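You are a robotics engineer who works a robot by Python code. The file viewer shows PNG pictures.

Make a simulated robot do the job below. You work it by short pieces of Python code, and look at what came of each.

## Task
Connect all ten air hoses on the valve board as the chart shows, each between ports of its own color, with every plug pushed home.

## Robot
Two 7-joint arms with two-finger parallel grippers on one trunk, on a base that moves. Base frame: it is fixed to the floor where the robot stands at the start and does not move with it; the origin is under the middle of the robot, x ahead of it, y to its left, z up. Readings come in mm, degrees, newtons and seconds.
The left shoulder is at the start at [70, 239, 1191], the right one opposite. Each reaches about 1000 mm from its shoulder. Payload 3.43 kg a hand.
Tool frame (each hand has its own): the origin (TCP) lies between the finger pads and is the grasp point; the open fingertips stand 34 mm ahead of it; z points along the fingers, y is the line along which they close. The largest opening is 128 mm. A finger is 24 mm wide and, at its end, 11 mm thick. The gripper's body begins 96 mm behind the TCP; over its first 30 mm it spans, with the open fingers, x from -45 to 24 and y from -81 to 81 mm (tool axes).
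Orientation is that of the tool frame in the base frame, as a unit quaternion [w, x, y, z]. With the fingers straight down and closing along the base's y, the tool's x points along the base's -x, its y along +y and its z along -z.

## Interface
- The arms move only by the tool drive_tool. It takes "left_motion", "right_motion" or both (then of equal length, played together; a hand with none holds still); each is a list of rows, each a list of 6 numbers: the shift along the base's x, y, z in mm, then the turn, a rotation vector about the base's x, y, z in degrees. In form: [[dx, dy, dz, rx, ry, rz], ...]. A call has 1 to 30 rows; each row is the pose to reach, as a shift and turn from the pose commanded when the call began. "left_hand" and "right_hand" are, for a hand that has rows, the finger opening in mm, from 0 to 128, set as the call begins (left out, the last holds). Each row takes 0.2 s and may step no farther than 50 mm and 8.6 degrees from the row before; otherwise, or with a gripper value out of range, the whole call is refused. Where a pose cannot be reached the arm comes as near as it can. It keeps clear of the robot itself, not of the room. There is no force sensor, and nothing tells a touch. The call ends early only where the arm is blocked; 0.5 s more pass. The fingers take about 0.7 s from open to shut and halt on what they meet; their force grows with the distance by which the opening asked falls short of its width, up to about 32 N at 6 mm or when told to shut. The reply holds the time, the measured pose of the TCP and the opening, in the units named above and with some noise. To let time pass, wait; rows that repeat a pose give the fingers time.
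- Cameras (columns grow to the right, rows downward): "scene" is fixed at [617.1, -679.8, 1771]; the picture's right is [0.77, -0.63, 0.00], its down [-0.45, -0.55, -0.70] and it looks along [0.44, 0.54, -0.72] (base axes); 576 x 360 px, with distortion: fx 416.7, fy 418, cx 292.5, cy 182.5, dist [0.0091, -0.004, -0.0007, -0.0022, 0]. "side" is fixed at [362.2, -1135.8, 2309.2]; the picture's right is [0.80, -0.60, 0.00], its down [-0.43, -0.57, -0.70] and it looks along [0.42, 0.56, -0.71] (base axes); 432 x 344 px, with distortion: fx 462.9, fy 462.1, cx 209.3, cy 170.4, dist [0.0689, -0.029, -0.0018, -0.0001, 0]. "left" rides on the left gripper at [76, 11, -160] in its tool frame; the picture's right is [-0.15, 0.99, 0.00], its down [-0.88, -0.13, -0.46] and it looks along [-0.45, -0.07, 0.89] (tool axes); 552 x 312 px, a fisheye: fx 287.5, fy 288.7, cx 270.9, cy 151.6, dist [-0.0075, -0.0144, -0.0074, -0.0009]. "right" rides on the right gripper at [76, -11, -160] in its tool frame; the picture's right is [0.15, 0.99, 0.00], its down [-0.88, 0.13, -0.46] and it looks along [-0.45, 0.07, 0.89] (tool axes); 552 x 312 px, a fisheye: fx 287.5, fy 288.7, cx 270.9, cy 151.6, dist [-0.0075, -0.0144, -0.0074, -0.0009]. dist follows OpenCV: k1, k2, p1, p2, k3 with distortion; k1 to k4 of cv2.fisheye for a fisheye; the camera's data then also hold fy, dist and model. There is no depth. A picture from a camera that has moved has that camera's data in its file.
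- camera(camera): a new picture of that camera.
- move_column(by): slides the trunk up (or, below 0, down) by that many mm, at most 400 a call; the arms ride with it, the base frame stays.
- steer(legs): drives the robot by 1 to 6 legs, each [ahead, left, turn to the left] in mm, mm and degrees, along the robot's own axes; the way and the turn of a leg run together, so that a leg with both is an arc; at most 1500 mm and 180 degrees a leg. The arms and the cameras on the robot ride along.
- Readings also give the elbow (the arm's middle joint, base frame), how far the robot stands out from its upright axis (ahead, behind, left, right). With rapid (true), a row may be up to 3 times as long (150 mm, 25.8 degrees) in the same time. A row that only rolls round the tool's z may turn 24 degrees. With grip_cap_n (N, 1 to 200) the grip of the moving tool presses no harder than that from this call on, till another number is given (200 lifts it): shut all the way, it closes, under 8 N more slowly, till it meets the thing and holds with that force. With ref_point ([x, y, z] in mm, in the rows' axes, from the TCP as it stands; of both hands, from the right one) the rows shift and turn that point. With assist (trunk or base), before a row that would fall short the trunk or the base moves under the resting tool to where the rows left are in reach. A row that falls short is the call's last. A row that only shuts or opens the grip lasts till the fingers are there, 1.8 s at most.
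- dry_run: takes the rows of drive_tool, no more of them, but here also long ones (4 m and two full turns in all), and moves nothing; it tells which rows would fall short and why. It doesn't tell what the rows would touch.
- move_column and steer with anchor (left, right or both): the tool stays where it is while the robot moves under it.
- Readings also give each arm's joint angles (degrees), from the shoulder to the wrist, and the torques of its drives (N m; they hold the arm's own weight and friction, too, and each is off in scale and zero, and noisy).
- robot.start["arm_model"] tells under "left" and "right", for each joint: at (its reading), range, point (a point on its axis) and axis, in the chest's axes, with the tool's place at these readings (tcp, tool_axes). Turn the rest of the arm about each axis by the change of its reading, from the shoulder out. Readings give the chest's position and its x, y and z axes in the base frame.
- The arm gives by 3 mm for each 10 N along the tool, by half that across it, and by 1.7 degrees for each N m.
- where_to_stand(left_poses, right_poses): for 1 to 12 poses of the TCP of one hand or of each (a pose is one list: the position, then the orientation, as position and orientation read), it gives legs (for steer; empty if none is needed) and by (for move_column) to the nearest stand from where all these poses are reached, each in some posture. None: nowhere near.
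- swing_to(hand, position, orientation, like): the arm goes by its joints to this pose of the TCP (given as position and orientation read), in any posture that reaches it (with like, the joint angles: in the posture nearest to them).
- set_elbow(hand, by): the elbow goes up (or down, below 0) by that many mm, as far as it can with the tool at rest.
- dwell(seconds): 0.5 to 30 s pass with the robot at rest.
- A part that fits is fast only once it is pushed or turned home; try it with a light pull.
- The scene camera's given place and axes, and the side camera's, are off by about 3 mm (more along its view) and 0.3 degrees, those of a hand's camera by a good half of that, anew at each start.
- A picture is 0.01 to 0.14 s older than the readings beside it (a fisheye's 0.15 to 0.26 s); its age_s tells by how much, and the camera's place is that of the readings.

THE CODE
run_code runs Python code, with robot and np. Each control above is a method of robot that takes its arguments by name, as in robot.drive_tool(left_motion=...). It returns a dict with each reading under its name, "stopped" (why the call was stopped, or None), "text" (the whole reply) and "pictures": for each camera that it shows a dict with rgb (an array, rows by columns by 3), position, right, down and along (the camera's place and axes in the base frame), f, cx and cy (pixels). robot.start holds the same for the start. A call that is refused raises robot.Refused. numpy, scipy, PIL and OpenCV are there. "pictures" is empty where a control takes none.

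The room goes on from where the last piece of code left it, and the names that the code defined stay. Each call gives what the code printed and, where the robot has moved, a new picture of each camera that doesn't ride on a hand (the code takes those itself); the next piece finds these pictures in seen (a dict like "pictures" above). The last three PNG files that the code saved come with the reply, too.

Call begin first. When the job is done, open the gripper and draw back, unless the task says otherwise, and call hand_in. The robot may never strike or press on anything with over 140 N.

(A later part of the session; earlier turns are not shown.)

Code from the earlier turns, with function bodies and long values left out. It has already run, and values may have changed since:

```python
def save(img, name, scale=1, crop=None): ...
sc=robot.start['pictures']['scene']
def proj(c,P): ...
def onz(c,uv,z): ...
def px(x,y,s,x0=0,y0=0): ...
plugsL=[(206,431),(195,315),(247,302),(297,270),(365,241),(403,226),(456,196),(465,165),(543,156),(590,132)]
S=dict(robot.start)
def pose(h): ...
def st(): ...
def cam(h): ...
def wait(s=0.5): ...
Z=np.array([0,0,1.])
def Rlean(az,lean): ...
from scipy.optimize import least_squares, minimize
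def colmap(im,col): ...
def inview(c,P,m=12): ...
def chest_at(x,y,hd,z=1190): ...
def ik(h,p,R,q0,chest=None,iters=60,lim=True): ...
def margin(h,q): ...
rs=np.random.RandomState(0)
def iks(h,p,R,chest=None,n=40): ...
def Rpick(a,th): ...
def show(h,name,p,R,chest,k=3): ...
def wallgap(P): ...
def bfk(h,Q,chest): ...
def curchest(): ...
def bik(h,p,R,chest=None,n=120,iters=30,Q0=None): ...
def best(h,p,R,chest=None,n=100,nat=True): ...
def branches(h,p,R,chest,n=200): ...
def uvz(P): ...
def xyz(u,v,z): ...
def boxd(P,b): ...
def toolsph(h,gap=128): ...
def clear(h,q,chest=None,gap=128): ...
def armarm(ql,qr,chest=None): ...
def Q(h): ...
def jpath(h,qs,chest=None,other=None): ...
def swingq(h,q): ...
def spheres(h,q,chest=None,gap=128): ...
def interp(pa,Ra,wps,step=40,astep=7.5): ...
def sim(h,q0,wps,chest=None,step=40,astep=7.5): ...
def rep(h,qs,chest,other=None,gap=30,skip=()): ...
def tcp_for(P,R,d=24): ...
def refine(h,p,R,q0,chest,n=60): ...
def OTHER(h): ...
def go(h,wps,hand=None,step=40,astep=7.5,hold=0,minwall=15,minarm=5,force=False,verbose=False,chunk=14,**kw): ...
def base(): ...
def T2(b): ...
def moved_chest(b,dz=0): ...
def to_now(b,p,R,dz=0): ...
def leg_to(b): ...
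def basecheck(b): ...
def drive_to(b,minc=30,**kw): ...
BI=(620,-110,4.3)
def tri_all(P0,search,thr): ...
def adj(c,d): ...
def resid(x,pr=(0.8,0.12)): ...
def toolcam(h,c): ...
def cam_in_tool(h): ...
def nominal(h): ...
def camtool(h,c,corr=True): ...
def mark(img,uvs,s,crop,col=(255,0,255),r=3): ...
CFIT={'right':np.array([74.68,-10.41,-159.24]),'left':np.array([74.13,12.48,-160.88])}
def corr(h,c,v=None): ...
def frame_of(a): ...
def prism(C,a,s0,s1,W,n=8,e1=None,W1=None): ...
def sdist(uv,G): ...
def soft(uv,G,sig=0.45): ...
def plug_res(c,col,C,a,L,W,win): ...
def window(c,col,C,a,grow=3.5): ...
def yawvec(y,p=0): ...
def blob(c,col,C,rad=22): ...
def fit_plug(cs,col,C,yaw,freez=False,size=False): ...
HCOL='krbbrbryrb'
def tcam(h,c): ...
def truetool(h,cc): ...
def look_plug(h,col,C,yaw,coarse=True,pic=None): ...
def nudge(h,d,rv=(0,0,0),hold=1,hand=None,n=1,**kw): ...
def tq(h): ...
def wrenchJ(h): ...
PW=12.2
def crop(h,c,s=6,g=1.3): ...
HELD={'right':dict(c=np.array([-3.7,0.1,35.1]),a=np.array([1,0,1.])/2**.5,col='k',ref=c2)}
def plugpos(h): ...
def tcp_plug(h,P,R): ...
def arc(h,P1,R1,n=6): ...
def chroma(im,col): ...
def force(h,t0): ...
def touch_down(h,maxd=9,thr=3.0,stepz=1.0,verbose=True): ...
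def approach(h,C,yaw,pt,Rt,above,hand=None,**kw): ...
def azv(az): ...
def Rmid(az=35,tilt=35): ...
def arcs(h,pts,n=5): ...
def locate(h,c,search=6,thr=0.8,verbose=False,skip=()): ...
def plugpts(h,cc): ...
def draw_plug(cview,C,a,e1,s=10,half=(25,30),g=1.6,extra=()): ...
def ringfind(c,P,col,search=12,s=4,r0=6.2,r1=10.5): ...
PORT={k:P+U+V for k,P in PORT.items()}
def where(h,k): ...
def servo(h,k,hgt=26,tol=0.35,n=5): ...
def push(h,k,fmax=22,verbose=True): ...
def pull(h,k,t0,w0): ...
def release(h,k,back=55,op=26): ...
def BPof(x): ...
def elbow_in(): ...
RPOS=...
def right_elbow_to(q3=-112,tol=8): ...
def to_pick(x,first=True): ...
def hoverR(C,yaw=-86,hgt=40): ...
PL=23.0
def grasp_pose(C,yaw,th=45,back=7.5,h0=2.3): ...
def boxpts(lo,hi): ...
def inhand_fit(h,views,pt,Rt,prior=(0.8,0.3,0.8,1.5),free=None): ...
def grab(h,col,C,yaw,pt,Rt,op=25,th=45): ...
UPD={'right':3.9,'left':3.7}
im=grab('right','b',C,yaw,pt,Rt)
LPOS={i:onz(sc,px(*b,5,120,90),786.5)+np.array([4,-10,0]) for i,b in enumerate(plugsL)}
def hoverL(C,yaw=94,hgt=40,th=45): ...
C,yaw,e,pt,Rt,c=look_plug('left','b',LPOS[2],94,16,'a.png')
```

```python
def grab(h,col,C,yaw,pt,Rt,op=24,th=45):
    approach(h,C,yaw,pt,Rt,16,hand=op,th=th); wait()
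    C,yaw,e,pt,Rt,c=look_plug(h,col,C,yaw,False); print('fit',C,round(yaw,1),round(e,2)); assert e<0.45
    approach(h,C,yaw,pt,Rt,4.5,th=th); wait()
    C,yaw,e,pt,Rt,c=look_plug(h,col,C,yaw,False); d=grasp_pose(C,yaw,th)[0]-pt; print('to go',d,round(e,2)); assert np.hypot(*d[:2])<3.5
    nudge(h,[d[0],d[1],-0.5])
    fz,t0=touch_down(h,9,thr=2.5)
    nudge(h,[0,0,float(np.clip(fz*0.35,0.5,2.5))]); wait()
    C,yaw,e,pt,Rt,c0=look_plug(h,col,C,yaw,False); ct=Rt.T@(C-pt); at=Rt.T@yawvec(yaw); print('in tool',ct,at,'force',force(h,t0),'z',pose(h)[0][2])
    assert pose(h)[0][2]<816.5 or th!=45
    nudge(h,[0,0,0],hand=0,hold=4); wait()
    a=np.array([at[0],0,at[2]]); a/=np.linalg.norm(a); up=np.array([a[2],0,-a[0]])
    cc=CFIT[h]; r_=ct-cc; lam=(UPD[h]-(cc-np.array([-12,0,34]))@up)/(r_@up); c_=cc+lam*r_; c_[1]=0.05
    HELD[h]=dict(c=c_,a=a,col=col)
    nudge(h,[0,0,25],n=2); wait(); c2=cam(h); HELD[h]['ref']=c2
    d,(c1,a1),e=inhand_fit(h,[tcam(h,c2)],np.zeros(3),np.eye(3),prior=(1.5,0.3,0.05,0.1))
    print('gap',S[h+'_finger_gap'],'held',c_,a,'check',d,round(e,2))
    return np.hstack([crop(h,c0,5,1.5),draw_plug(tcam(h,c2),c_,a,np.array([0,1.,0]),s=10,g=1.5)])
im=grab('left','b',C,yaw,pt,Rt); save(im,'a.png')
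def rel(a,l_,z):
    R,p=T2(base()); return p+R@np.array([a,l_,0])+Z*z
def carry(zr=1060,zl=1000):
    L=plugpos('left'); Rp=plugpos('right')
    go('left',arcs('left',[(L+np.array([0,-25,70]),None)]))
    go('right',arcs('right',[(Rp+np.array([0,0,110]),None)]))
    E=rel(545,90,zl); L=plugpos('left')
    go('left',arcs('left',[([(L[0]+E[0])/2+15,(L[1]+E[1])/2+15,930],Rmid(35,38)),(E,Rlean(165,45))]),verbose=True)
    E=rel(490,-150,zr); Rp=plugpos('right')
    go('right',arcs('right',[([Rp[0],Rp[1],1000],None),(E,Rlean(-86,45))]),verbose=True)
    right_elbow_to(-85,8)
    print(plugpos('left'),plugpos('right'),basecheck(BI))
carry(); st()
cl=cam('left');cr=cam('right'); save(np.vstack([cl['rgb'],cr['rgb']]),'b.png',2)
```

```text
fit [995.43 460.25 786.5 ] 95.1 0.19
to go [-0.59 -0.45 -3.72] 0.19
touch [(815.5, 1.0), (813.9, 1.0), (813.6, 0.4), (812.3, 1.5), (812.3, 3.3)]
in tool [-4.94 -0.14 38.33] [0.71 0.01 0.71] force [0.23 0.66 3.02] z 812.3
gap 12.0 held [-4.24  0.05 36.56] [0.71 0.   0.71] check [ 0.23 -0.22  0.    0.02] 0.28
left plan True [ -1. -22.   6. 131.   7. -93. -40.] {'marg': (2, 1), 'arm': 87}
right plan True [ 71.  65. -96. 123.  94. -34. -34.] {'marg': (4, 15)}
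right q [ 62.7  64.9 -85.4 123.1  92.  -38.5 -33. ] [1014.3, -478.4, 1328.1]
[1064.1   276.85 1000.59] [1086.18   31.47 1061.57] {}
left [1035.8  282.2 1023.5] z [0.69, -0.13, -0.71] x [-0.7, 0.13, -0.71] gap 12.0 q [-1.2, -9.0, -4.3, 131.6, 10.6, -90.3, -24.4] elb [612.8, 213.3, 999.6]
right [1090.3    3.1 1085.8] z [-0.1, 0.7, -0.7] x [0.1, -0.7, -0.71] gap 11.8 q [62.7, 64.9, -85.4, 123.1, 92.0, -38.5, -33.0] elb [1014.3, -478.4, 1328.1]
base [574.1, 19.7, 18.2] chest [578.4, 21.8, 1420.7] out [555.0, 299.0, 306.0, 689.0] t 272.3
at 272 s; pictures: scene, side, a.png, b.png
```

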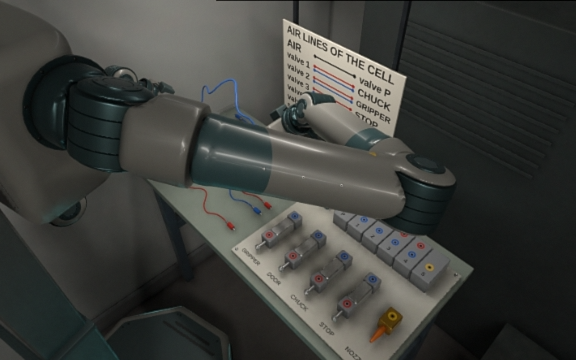

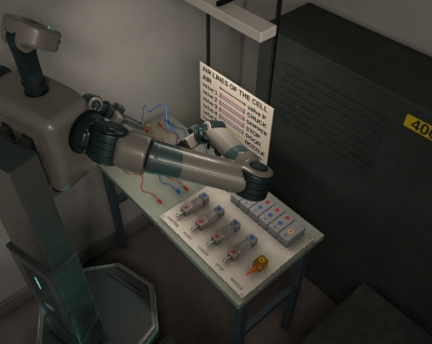

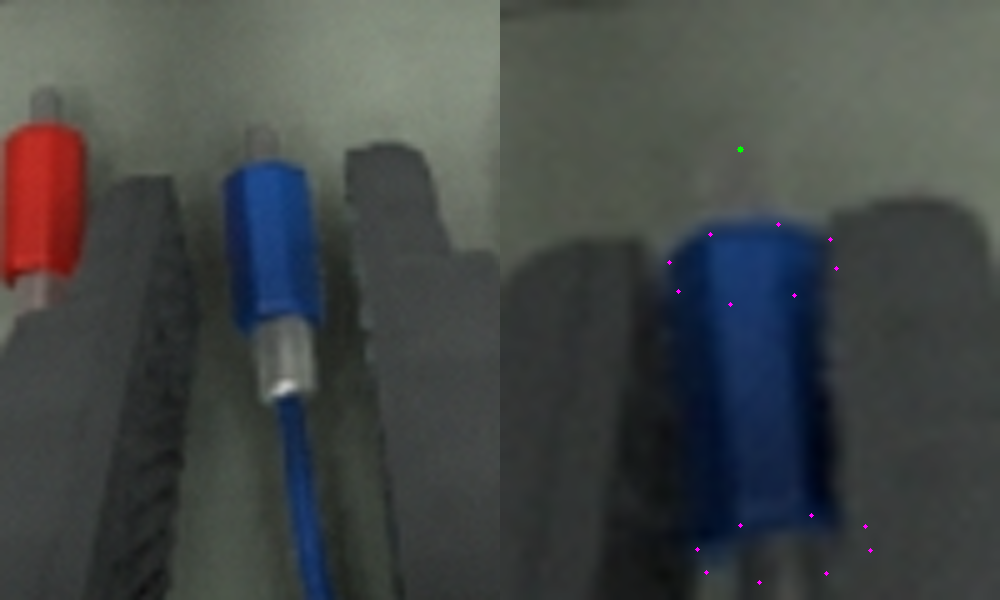

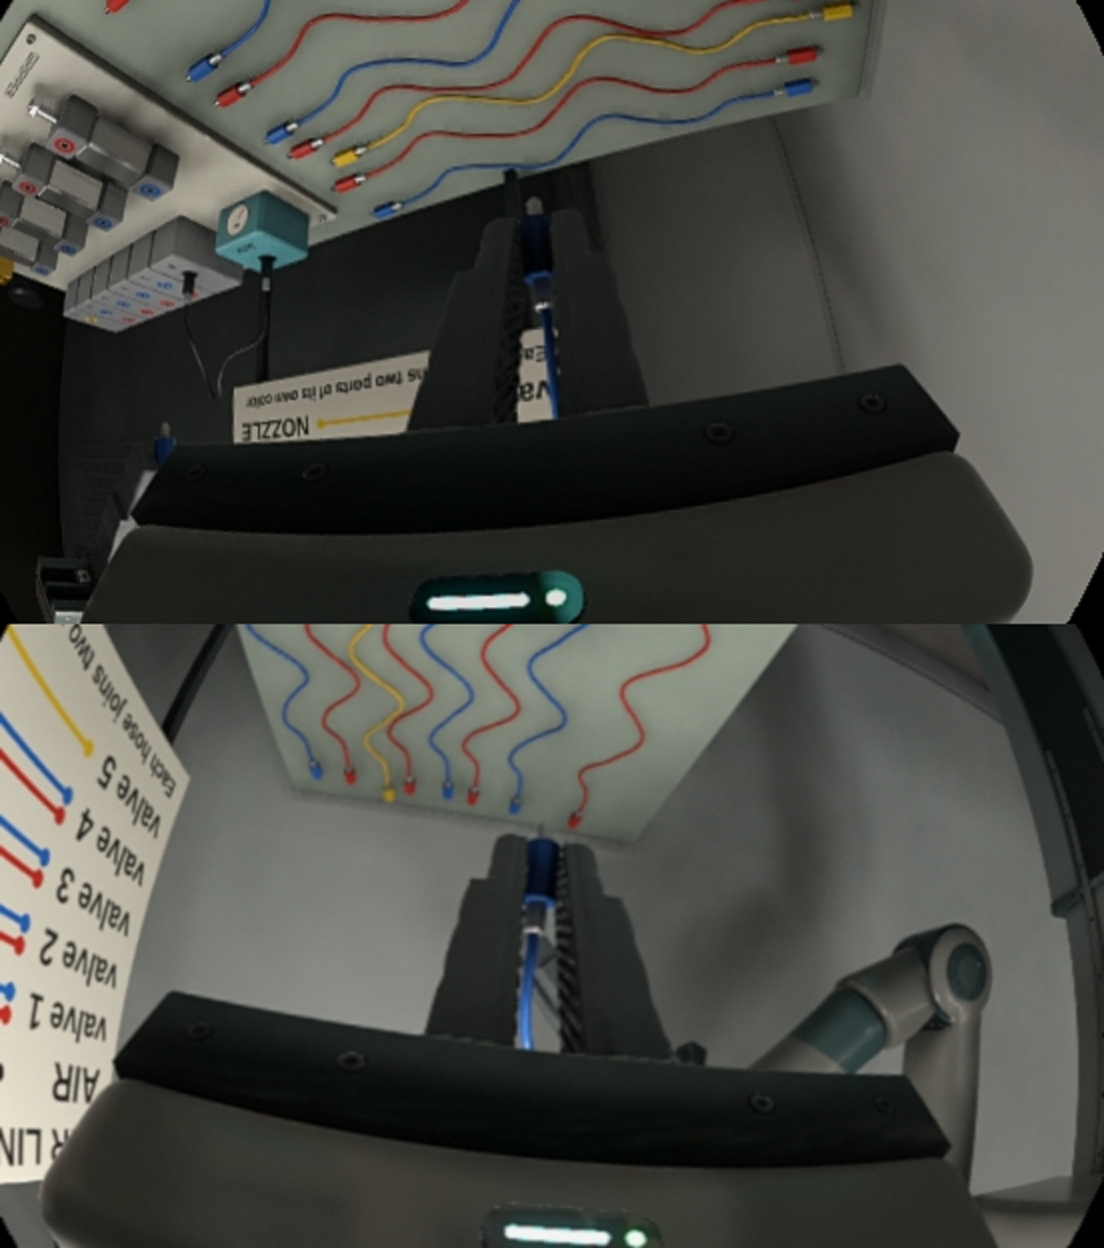

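```python
def bestq(h,P,R,ch_,q0):
    Qs,pts,mg=bik(h,np.array(P)+Z*12-R@np.array([-4,0,36.6]),R,ch_,Q0=np.array(q0)+rs.randn(50,7)*25,iters=22)
    ok=(Qs[:,5]<-10)&(pts[:,3,2]>960) if len(Qs) else []
    if not np.any(ok): return -1
    return int(mg[np.argmax(ok)])
for b in[(620,-110,4.3,1420),(620,-200,-5,1420),(640,-200,-12,1420),(600,-220,0,1360),(640,-210,-5,1360)]:
    ch_=chest_at(*b); print(b)
    for az in(180,160,140): print('  L',az,{k:bestq('left',PORT[k],Rlean(az,45),ch_,[20,0,-70,100,-10,-80,50]) for k in('GRb','DOb','CHb','STb','GRr','DOr','CHr','STr','NOZ')})
    for az in(-100,-75): print('  R',az,{k:bestq('right',PORT[k],Rlean(az,45),ch_,[55,35,-80,70,100,-50,-60]) for k in('b1','b2','b4','r1','r2','r4','y5')})
```

```text
(620, -110, 4.3, 1420)
  L 180 {'GRb': 34, 'DOb': 25, 'CHb': 12, 'STb': -1, 'GRr': 31, 'DOr': 24, 'CHr': 13, 'STr': -1, 'NOZ': -1}
  L 160 {'GRb': 34, 'DOb': 34, 'CHb': 21, 'STb': 8, 'GRr': 26, 'DOr': 35, 'CHr': 22, 'STr': 9, 'NOZ': -1}
  L 140 {'GRb': 34, 'DOb': 40, 'CHb': 29, 'STb': 16, 'GRr': 24, 'DOr': 31, 'CHr': 30, 'STr': 17, 'NOZ': 2}
  R -100 {'b1': 61, 'b2': 58, 'b4': 50, 'r1': 57, 'r2': 55, 'r4': 40, 'y5': 44}
  R -75 {'b1': 44, 'b2': 40, 'b4': -1, 'r1': 21, 'r2': -1, 'r4': -1, 'y5': -1}
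(620, -200, -5, 1420)
  L 180 {'GRb': 27, 'DOb': 34, 'CHb': 27, 'STb': 18, 'GRr': 21, 'DOr': 28, 'CHr': 25, 'STr': 17, 'NOZ': 4}
  L 160 {'GRb': 25, 'DOb': 30, 'CHb': 39, 'STb': 28, 'GRr': 18, 'DOr': 23, 'CHr': 32, 'STr': 26, 'NOZ': 14}
  L 140 {'GRb': 27, 'DOb': 30, 'CHb': 36, 'STb': 36, 'GRr': 19, 'DOr': 22, 'CHr': 28, 'STr': 35, 'NOZ': 22}
  R -100 {'b1': 44, 'b2': 48, 'b4': 53, 'r1': 38, 'r2': 42, 'r4': 37, 'y5': 46}
  R -75 {'b1': 25, 'b2': 22, 'b4': -1, 'r1': -1, 'r2': -1, 'r4': -1, 'y5': -1}
(640, -200, -12, 1420)
  L 180 {'GRb': 23, 'DOb': 30, 'CHb': 28, 'STb': 21, 'GRr': 18, 'DOr': 25, 'CHr': 25, 'STr': 18, 'NOZ': 9}
  L 160 {'GRb': 21, 'DOb': 25, 'CHb': 34, 'STb': 32, 'GRr': 15, 'DOr': 20, 'CHr': 28, 'STr': 28, 'NOZ': 19}
  L 140 {'GRb': 23, 'DOb': 25, 'CHb': 31, 'STb': 40, 'GRr': 16, 'DOr': 18, 'CHr': 24, 'STr': 34, 'NOZ': 28}
  R -100 {'b1': 37, 'b2': 41, 'b4': 46, 'r1': 30, 'r2': 34, 'r4': 32, 'y5': 42}
  R -75 {'b1': 8, 'b2': -1, 'b4': -1, 'r1': -1, 'r2': -1, 'r4': -1, 'y5': -1}
(600, -220, 0, 1360)
  L 180 {'GRb': 22, 'DOb': 24, 'CHb': 22, 'STb': 18, 'GRr': 13, 'DOr': 15, 'CHr': 9, 'STr': 14, 'NOZ': 4}
  L 160 {'GRb': 20, 'DOb': 25, 'CHb': 33, 'STb': 27, 'GRr': 11, 'DOr': 16, 'CHr': 24, 'STr': 25, 'NOZ': 13}
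  L 140 {'GRb': 23, 'DOb': 25, 'CHb': 31, 'STb': 35, 'GRr': 12, 'DOr': 15, 'CHr': 21, 'STr': 31, 'NOZ': 22}
  R -100 {'b1': 51, 'b2': 55, 'b4': 56, 'r1': 46, 'r2': 50, 'r4': 52, 'y5': 52}
  R -75 {'b1': 39, 'b2': 43, 'b4': 34, 'r1': 10, 'r2': -1, 'r4': -1, 'y5': 22}
(640, -210, -5, 1360)
  L 180 {'GRb': 16, 'DOb': 19, 'CHb': 14, 'STb': 17, 'GRr': 9, 'DOr': 5, 'CHr': 2, 'STr': 7, 'NOZ': 6}
  L 160 {'GRb': 14, 'DOb': 19, 'CHb': 27, 'STb': 28, 'GRr': 7, 'DOr': 12, 'CHr': 20, 'STr': 18, 'NOZ': 15}
  L 140 {'GRb': 16, 'DOb': 18, 'CHb': 25, 'STb': 34, 'GRr': 7, 'DOr': 10, 'CHr': 17, 'STr': 27, 'NOZ': 24}
  R -100 {'b1': 49, 'b2': 54, 'b4': 57, 'r1': 45, 'r2': 49, 'r4': 54, 'y5': 53}
  R -75 {'b1': 38, 'b2': 42, 'b4': 39, 'r1': 30, 'r2': 31, 'r4': 8, 'y5': 34}
at 272 s; pictures: none, as the robot has not moved
```

```python
BI=(635,-185,0.5)
print(basecheck(BI)); drive_to(BI); print(plugpos('left'),plugpos('right'))
def check_pair(h,k,apply=True,name='a.png'):
    o=OTHER(h); wait(); c=cam(h); c2=cam(o)
    cc=locate(h,c,skip=[k]); co=locate(o,c2,skip=[k]); pt,Rt=truetool(h,cc)
    d,(c1,a1),e=inhand_fit(h,[cc,co],pt,Rt)
    print('in-hand change',d,'res',round(e,2),'rings',cc['n'],co['n'],'dist',round(np.linalg.norm(co['position']-PORT[k])))
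    C,a,Rt=plugpts(h,cc); print('plug',C-PORT[k],a)
    save(np.hstack([draw_plug(v,C,a,Rt[:,1],extra=[PORT[k]],s=10,g=1.6,half=(28,34)) for v in(cc,co)]),name)
    save(np.vstack([cc['rgb'],co['rgb']]),'b.png',2)
    return d,c1,a1
go('right',arcs('right',[([1240,-250,1000],Rlean(-100,45))]),verbose=True)
go('left',arcs('left',[([1165,-140,890],Rlean(168,45))]),verbose=True)
go('right',arcs('right',[(PORT['b1']+np.array([0,-8,90]),Rlean(-100,45)),(PORT['b1']+Z*42,None)]),verbose=True)
wait(); servo('right','b1',32,tol=0.8)
d,c1,a1=check_pair('right','b1')
```

```text
{}
[1178.11  -88.12 1001.37] [1126.36 -327.07 1062.12]
right plan True [ 62.  45. -85.  97. 100. -42. -47.] {'marg': (4, 27)}
left plan False [-15. -22. -11. 116. -17. -59. -10.] {'marg': (2, 1), 'board': 73}
right plan True [ 53.  35. -84.  79. 104. -39. -61.] {'marg': (4, 52), 'board': 69, 'chart': 85}
servo 1 [ 0.22  0.2  31.5 ] rings 6
in-hand change [-0.68 -0.31 -0.43  1.21] res 0.5 rings 6 5 dist 345
plug [ 0.25  0.3  31.74] [ 0.   -0.01 -1.  ]
at 284 s; pictures: scene, side, a.png, b.png
```

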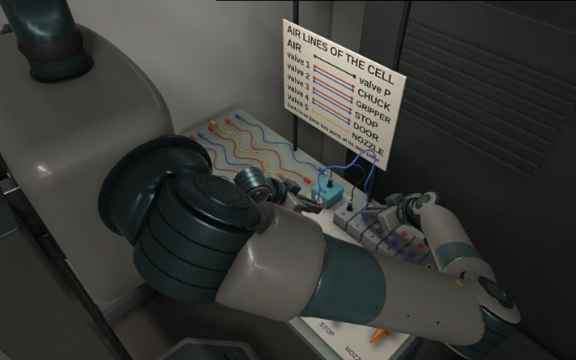

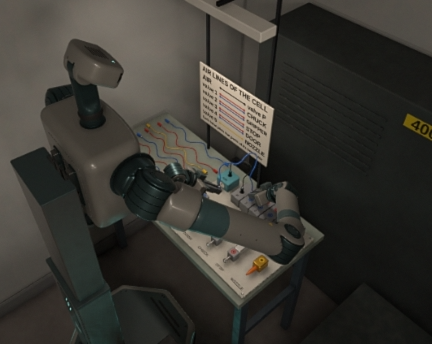

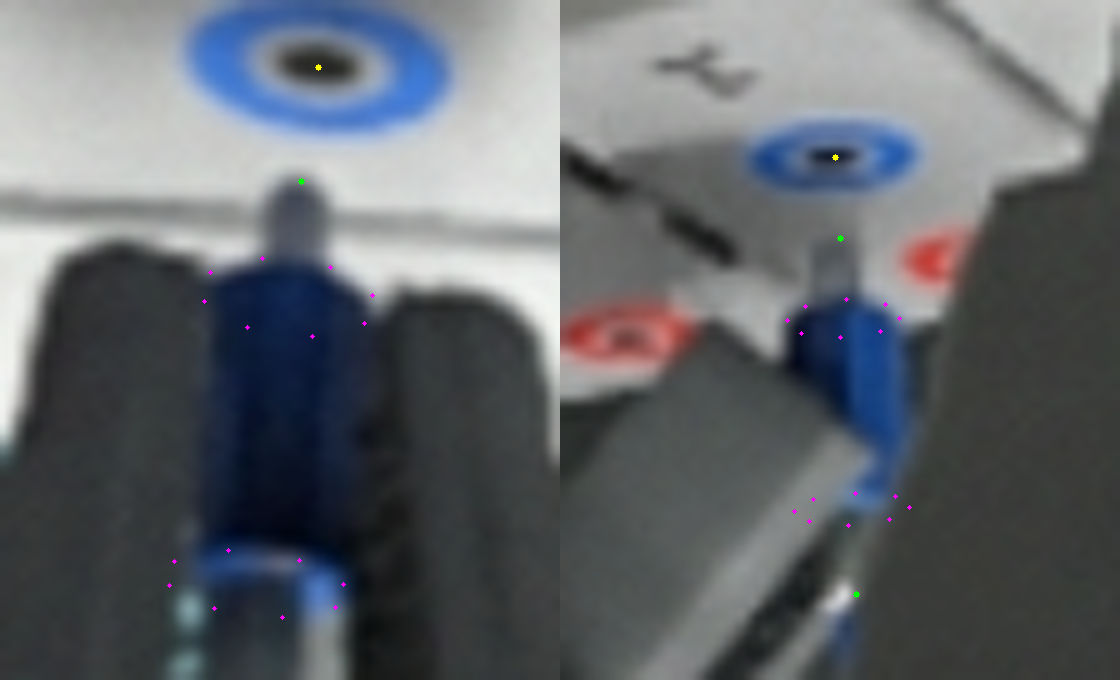

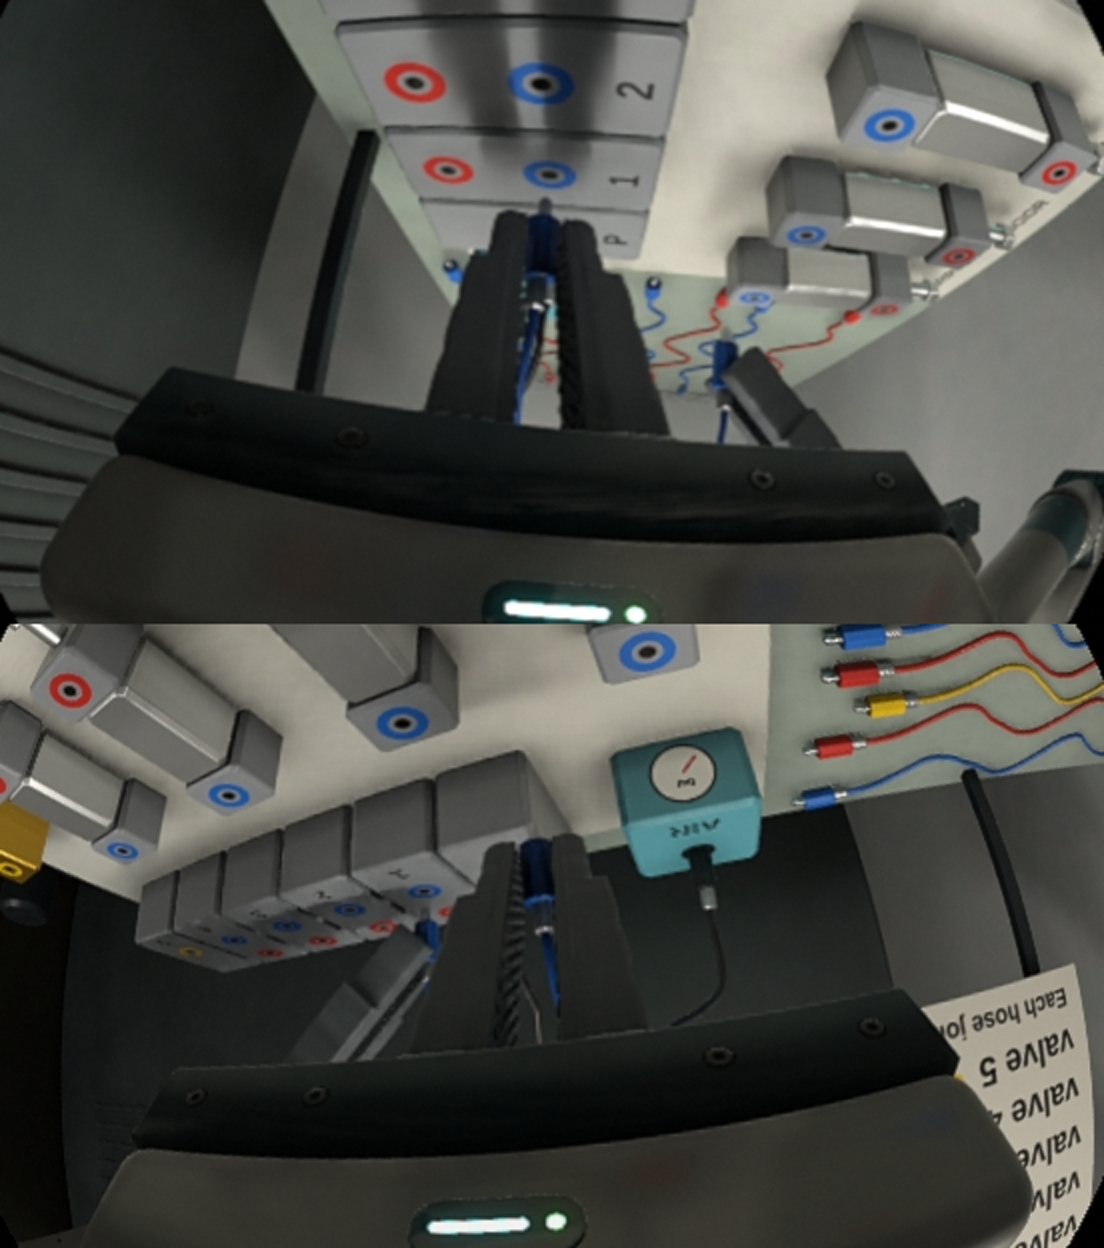

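```python
def push(h,k,fmax=21):
    t0=tq(h); log=[]; w,cc=where(h,k); ok=True
    for i in range(30):
        f=force(h,t0); lat=np.clip(f[:2]*0.15,-0.7,0.7)*(np.hypot(*f[:2])>1.5)
        d=2.5 if w[2]>23.5 else 1.5
        nudge(h,[lat[0],lat[1],-d],hold=2); f=force(h,t0); w,cc=where(h,k)
        log.append((w[2],f[2]))
        if w[2]>19 and f[2]>9: print('NOT ENTERING'); ok=False; break
        if f[2]>fmax or np.hypot(*f[:2])>12: break
    print('push',' '.join('%.1f/%.0f'%l_ for l_ in log)); print('end',w,f,'rings',cc['n'])
    return w,f,t0,cc,ok and w[2]<12.7
def seat(h,k):
    servo(h,k)
    w,f,t0,cc,ok=push(h,k)
    C,a,Rt=plugpts(h,cc); co=locate(OTHER(h),cam(OTHER(h)),skip=[k])
    save(np.hstack([draw_plug(v,C,a,Rt[:,1],extra=[PORT[k]],s=8,g=1.6,half=(28,34)) for v in(cc,co)]),'c.png')
    globals()['T0']=t0
    if not ok: 
        nudge(h,[0,0,float(f[2]*0.45)],n=2); raise RuntimeError('not seated')
    ok=pull(h,k,t0,w)
    if not ok: raise RuntimeError('pull test unclear')
    print(k,'SEATED'); return True
seat('right','b1'); release('right','b1')
```

```text
servo 2 [ 0.16  0.12 25.57] rings 6
push 23.6/1 21.3/1 20.3/2 19.3/3 18.4/5 17.6/6 16.9/8 16.3/10 15.6/12 12.7/9 11.6/10 11.6/13 11.6/14 11.6/18 11.6/20 11.6/24
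end [ 0.02 -0.14 11.56] [-1.85 -1.4  23.53] rings 6
pull [ 3.48  1.92 -3.12] height 11.63 was 11.56
b1 SEATED
at 303 s; pictures: scene, side, c.png
```

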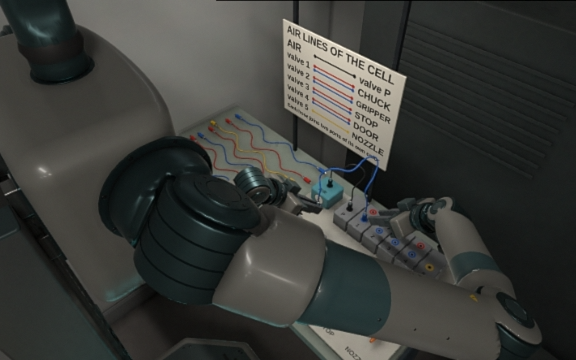

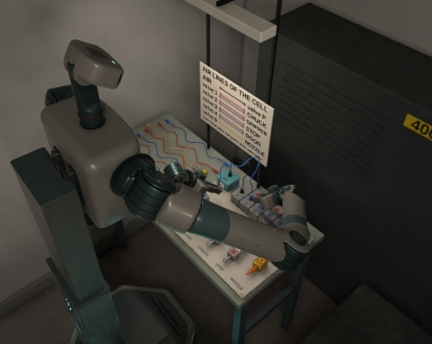

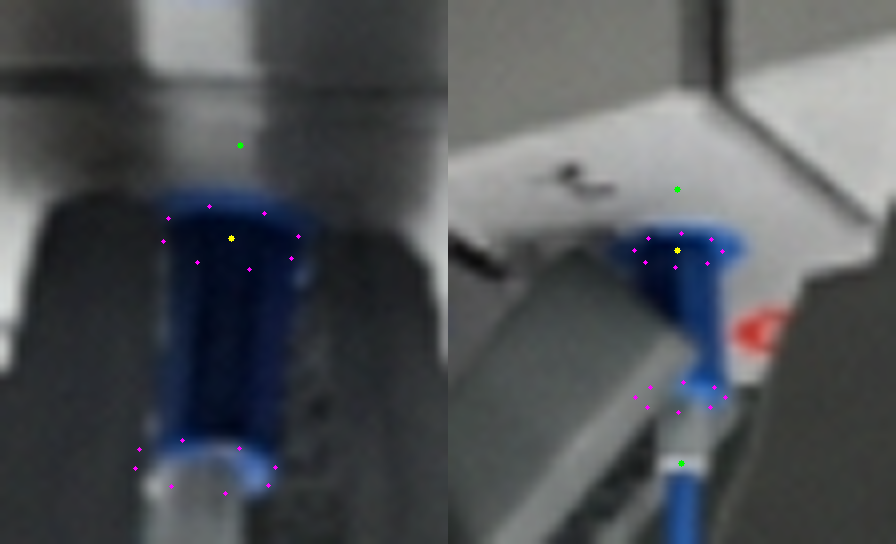

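```python
go('right',[([1175,-395,930],Rlean(-88,42))],hand=110,verbose=True)
go('left',arcs('left',[(PORT['CHb']+Z*70,Rlean(165,45)),(PORT['CHb']+Z*42,None)]),verbose=True)
wait(); servo('left','CHb',32,tol=0.8)
d,c1,a1=check_pair('left','CHb'); st()
```

```text
right plan True [ 51.  52. -80.  90. 110. -51. -78.] {'marg': (4, 54), 'board': 83}
left plan True [-13. -18. -32. 104. -34. -58.  16.] {'marg': (2, 4), 'board': 56}
servo 2 [ 0.2   0.31 32.17] rings 5
in-hand change [-0.65  0.34  0.35  2.72] res 0.43 rings 5 9 dist 336
plug [ 0.21  0.28 32.2 ] [ 0.  0. -1.]
left [1112.2 -273.2  883. ] z [0.69, -0.13, -0.71] x [-0.69, 0.13, -0.71] gap 12.0 q [-2.7, -6.1, -45.9, 102.4, -31.3, -66.9, 34.8] elb [707.8, -7.9, 994.0]
right [1177.1 -395.9  931. ] z [-0.08, 0.66, -0.74] x [0.09, -0.74, -0.67] gap 109.8 q [51.2, 52.1, -80.9, 90.3, 110.0, -50.8, -78.5] elb [939.6, -734.2, 1241.4]
base [634.5, -175.6, 0.5] chest [640.7, -182.7, 1420.2] out [618.0, 299.0, 303.0, 638.0] t 310.2
at 310 s; pictures: scene, side, a.png, b.png
```

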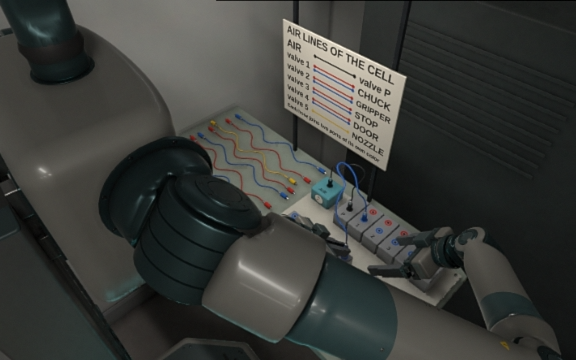

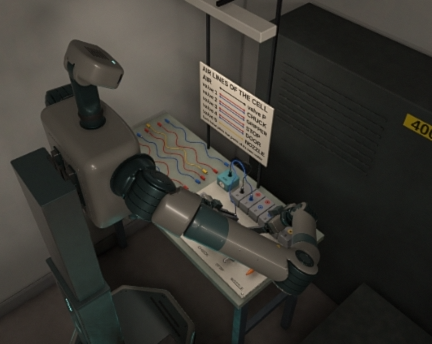

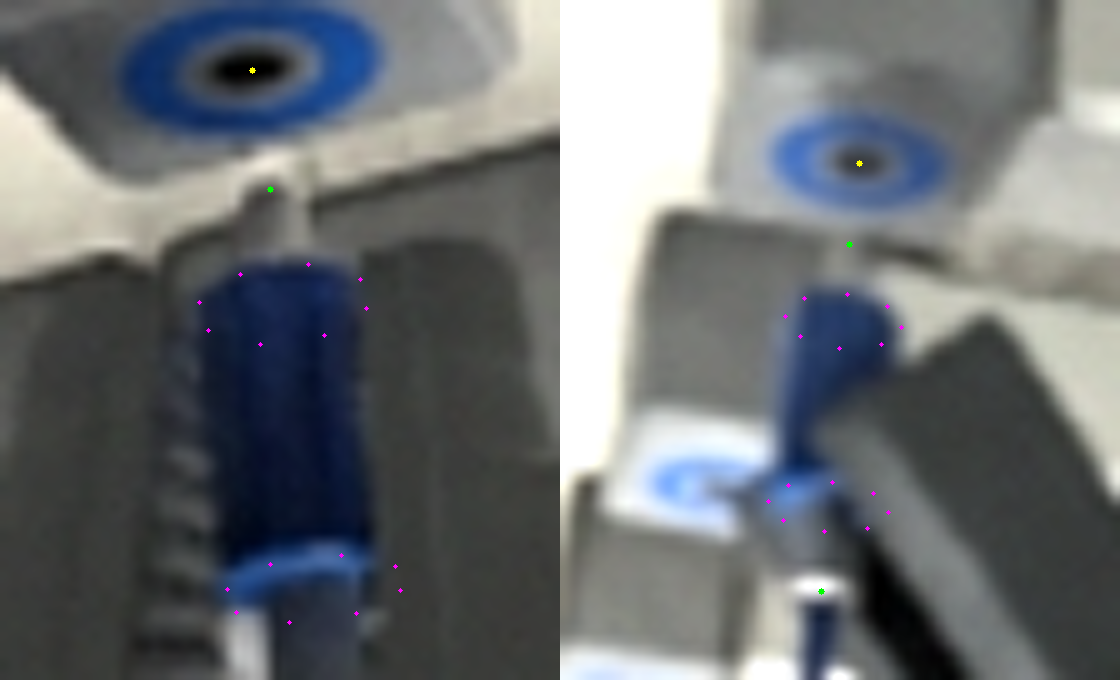

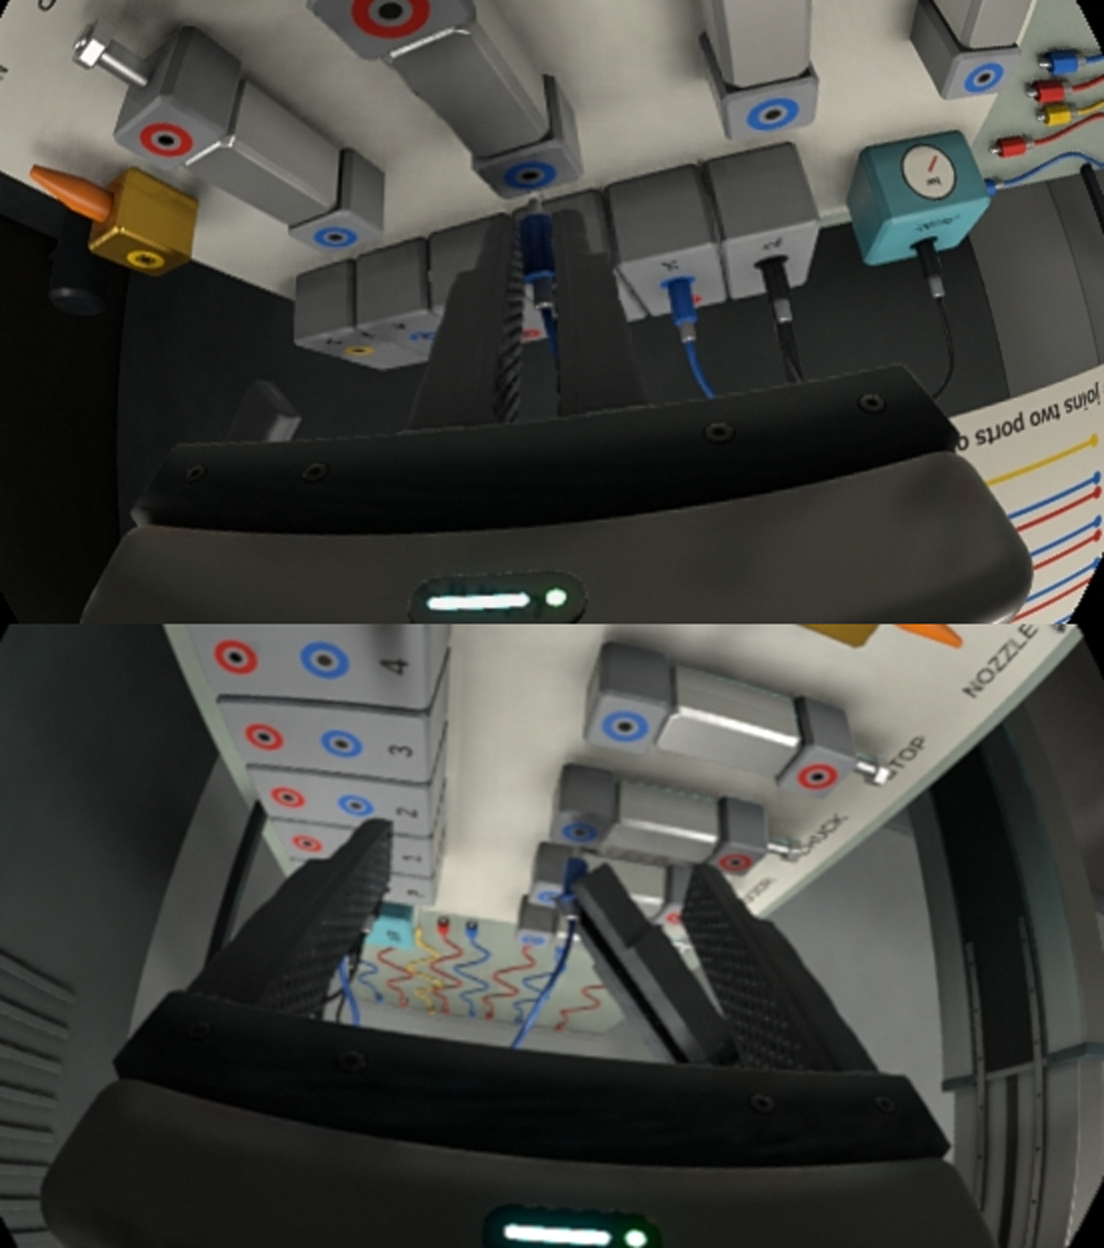

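```python
seat('left','CHb'); release('left','CHb')
def retreat():
    p,R=pose('left')
    go('left',[([min(p[0],1080),p[1],max(p[2],960)],None),([1090,min(p[1]+150,-20),1010],Rlean(165,52))],hand=36,verbose=True)
    p,R=pose('right')
    go('right',[([p[0],min(p[1],-430),1090],Rlean(-105,40))],hand=36,verbose=True)
retreat(); wait(); st()
cl=cam('left');cr=cam('right'); save(np.vstack([cl['rgb'],cr['rgb']]),'b.png',2)
```

```text
servo 4 [-0.13  0.27 25.14] rings 6
push 23.6/-0 21.6/1 20.3/2 19.5/3 18.7/4 17.9/9 17.3/10 16.9/10 16.3/13 13.2/10 12.1/13 12.0/13 12.1/15 12.1/20 12.0/22
end [-0.22  0.21 12.05] [-0.61  1.29 21.67] rings 6
pull [ 4.17 -3.68 -3.14] height 12.05 was 12.05
CHb SEATED
left plan True [ -7.   9. -38. 135. -19. -77.  25.] {'marg': (4, 9)}
right plan True [ 63.  66. -80. 112. 102. -49. -45.] {'marg': (4, 32)}
left [1091.2 -115.3 1007.7] z [0.77, -0.15, -0.62] x [-0.61, 0.12, -0.79] gap 35.7 q [-6.7, 9.6, -37.9, 135.1, -19.4, -76.8, 24.9] elb [674.7, 113.4, 995.5]
right [1176.5 -431.3 1088.3] z [0.12, 0.63, -0.77] x [-0.14, -0.75, -0.64] gap 36.0 q [62.5, 66.4, -78.8, 112.0, 101.9, -49.2, -45.2] elb [894.3, -795.7, 1335.4]
base [634.5, -175.6, 0.5] chest [638.4, -181.7, 1419.7] out [593.0, 299.0, 373.0, 699.0] t 335.1
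at 335 s; pictures: scene, side, c.png, b.png
```

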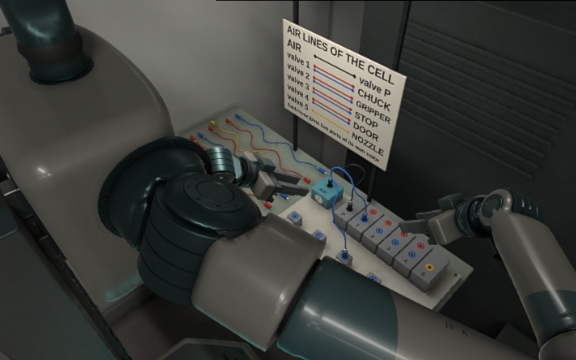

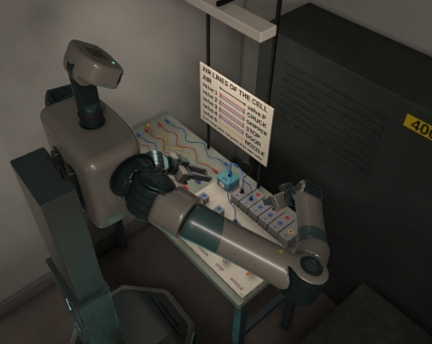

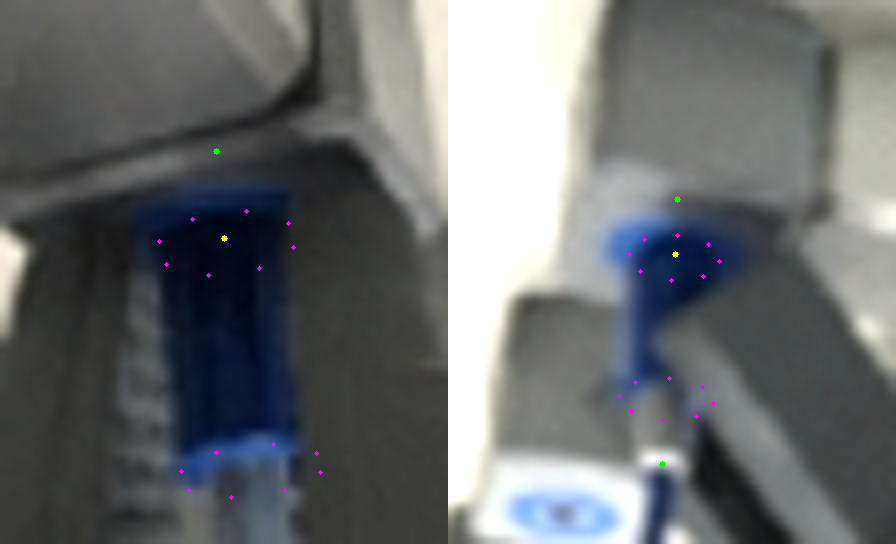

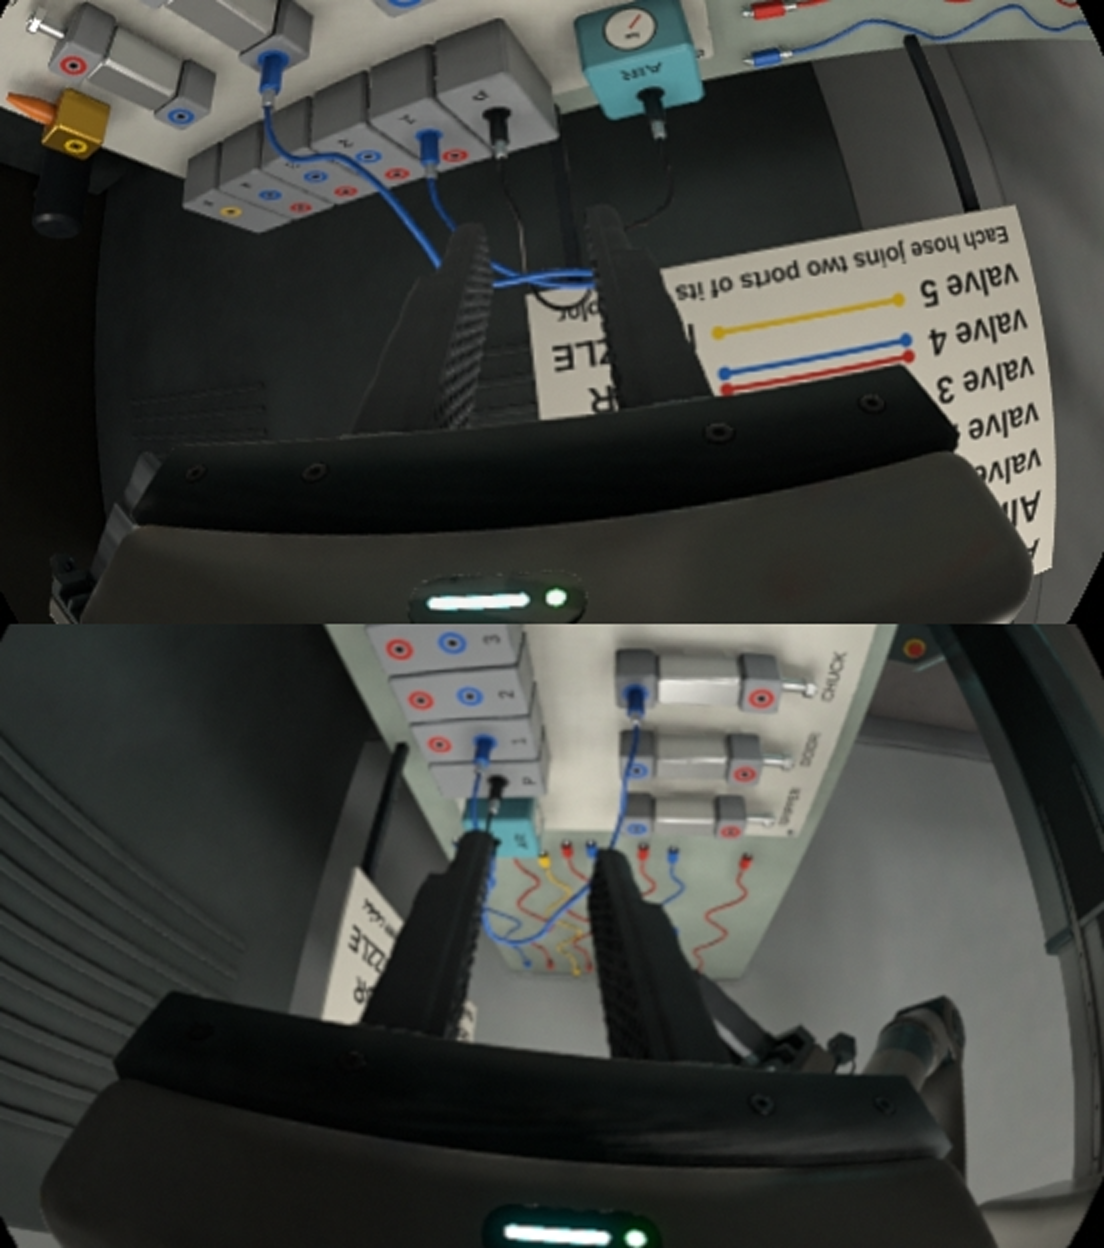

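```python
def pickR(i,first=True,op=24):
    col=HCOL[i]
    to_pick(RPOS[i][0],first)
    hoverR(RPOS[i])
    C,yaw,e,pt,Rt,c=look_plug('right',col,RPOS[i],-86,7); print('R',C,round(yaw,1),round(e,2)); assert e<0.4 and abs(yaw+86)<12
    im=grab('right',col,C,yaw,pt,Rt,op); save(im,'a.png')
    go('right',arcs('right',[([C[0]-4,C[1]+46,822],Rlean(-92,5))]),verbose=True)
def lookL(i,rad=14):
    P=LPOS[i]+np.array([5,2,0]); hoverL(P)
    C,yaw,e,pt,Rt,c=look_plug('left',HCOL[i],P,94,rad,'b.png'); print('L',C,round(yaw,1),round(e,2)); save(c['rgb'],'c.png',2)
    return C,yaw,e,pt,Rt
pickR(3)
C,yaw,e,pt,Rt=lookL(3)
```

```text
right plan True [ 75.  50. -87. 127.  74. -75.  12.] {'marg': (4, 17)}
left plan True [ 49.  18. -51. 114. -12. -95. -34.] {'marg': (4, 9)}
{'lchart': 83}
right plan True [ 65.  34. -97. 120.  61. -83.  16.] {'marg': (4, 17)}
right q [  72.6   33.1 -106.5  120.7   63.1  -76.1   19.5] [1153.2, -253.7, 1299.6]
right plan True [  65.    3. -120.   79.   77. -101.   12.] {'marg': (6, 14), 'table': 70, 'board': 54, 'arm': 62}
R [1069.47   34.05  786.5 ] -86.4 0.21
fit [1068.16   33.28  786.5 ] -86.8 0.25
to go [ 0.16 -0.2  -5.94] 0.23
touch [(816.5, -1.4), (815.4, -0.5), (813.2, -1.6), (813.4, -0.0), (813.1, -0.1), (813.1, 1.8), (813.0, 4.4)]
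in tool [-4.26  0.53 36.84] [ 0.71 -0.01  0.71] force [ 0.93 -1.69  2.11] z 813.1
gap 11.8 held [-4.09  0.05 36.4 ] [0.71 0.   0.71] check [ 0.74  0.15 -0.    0.01] 0.42
right plan True [  64.   31. -111.  109.   53.  -63.   16.] {'marg': (6, 20), 'table': 56, 'board': 50, 'arm': 87}
left plan False [  13.    3.  -28.   88.  -37. -105.  -87.] {'marg': (6, 1), 'table': 71, 'wall': 31}
L [1039.17  466.63  786.5 ] 93.7 0.15
at 374 s; pictures: scene, side, a.png, b.png, c.png
```

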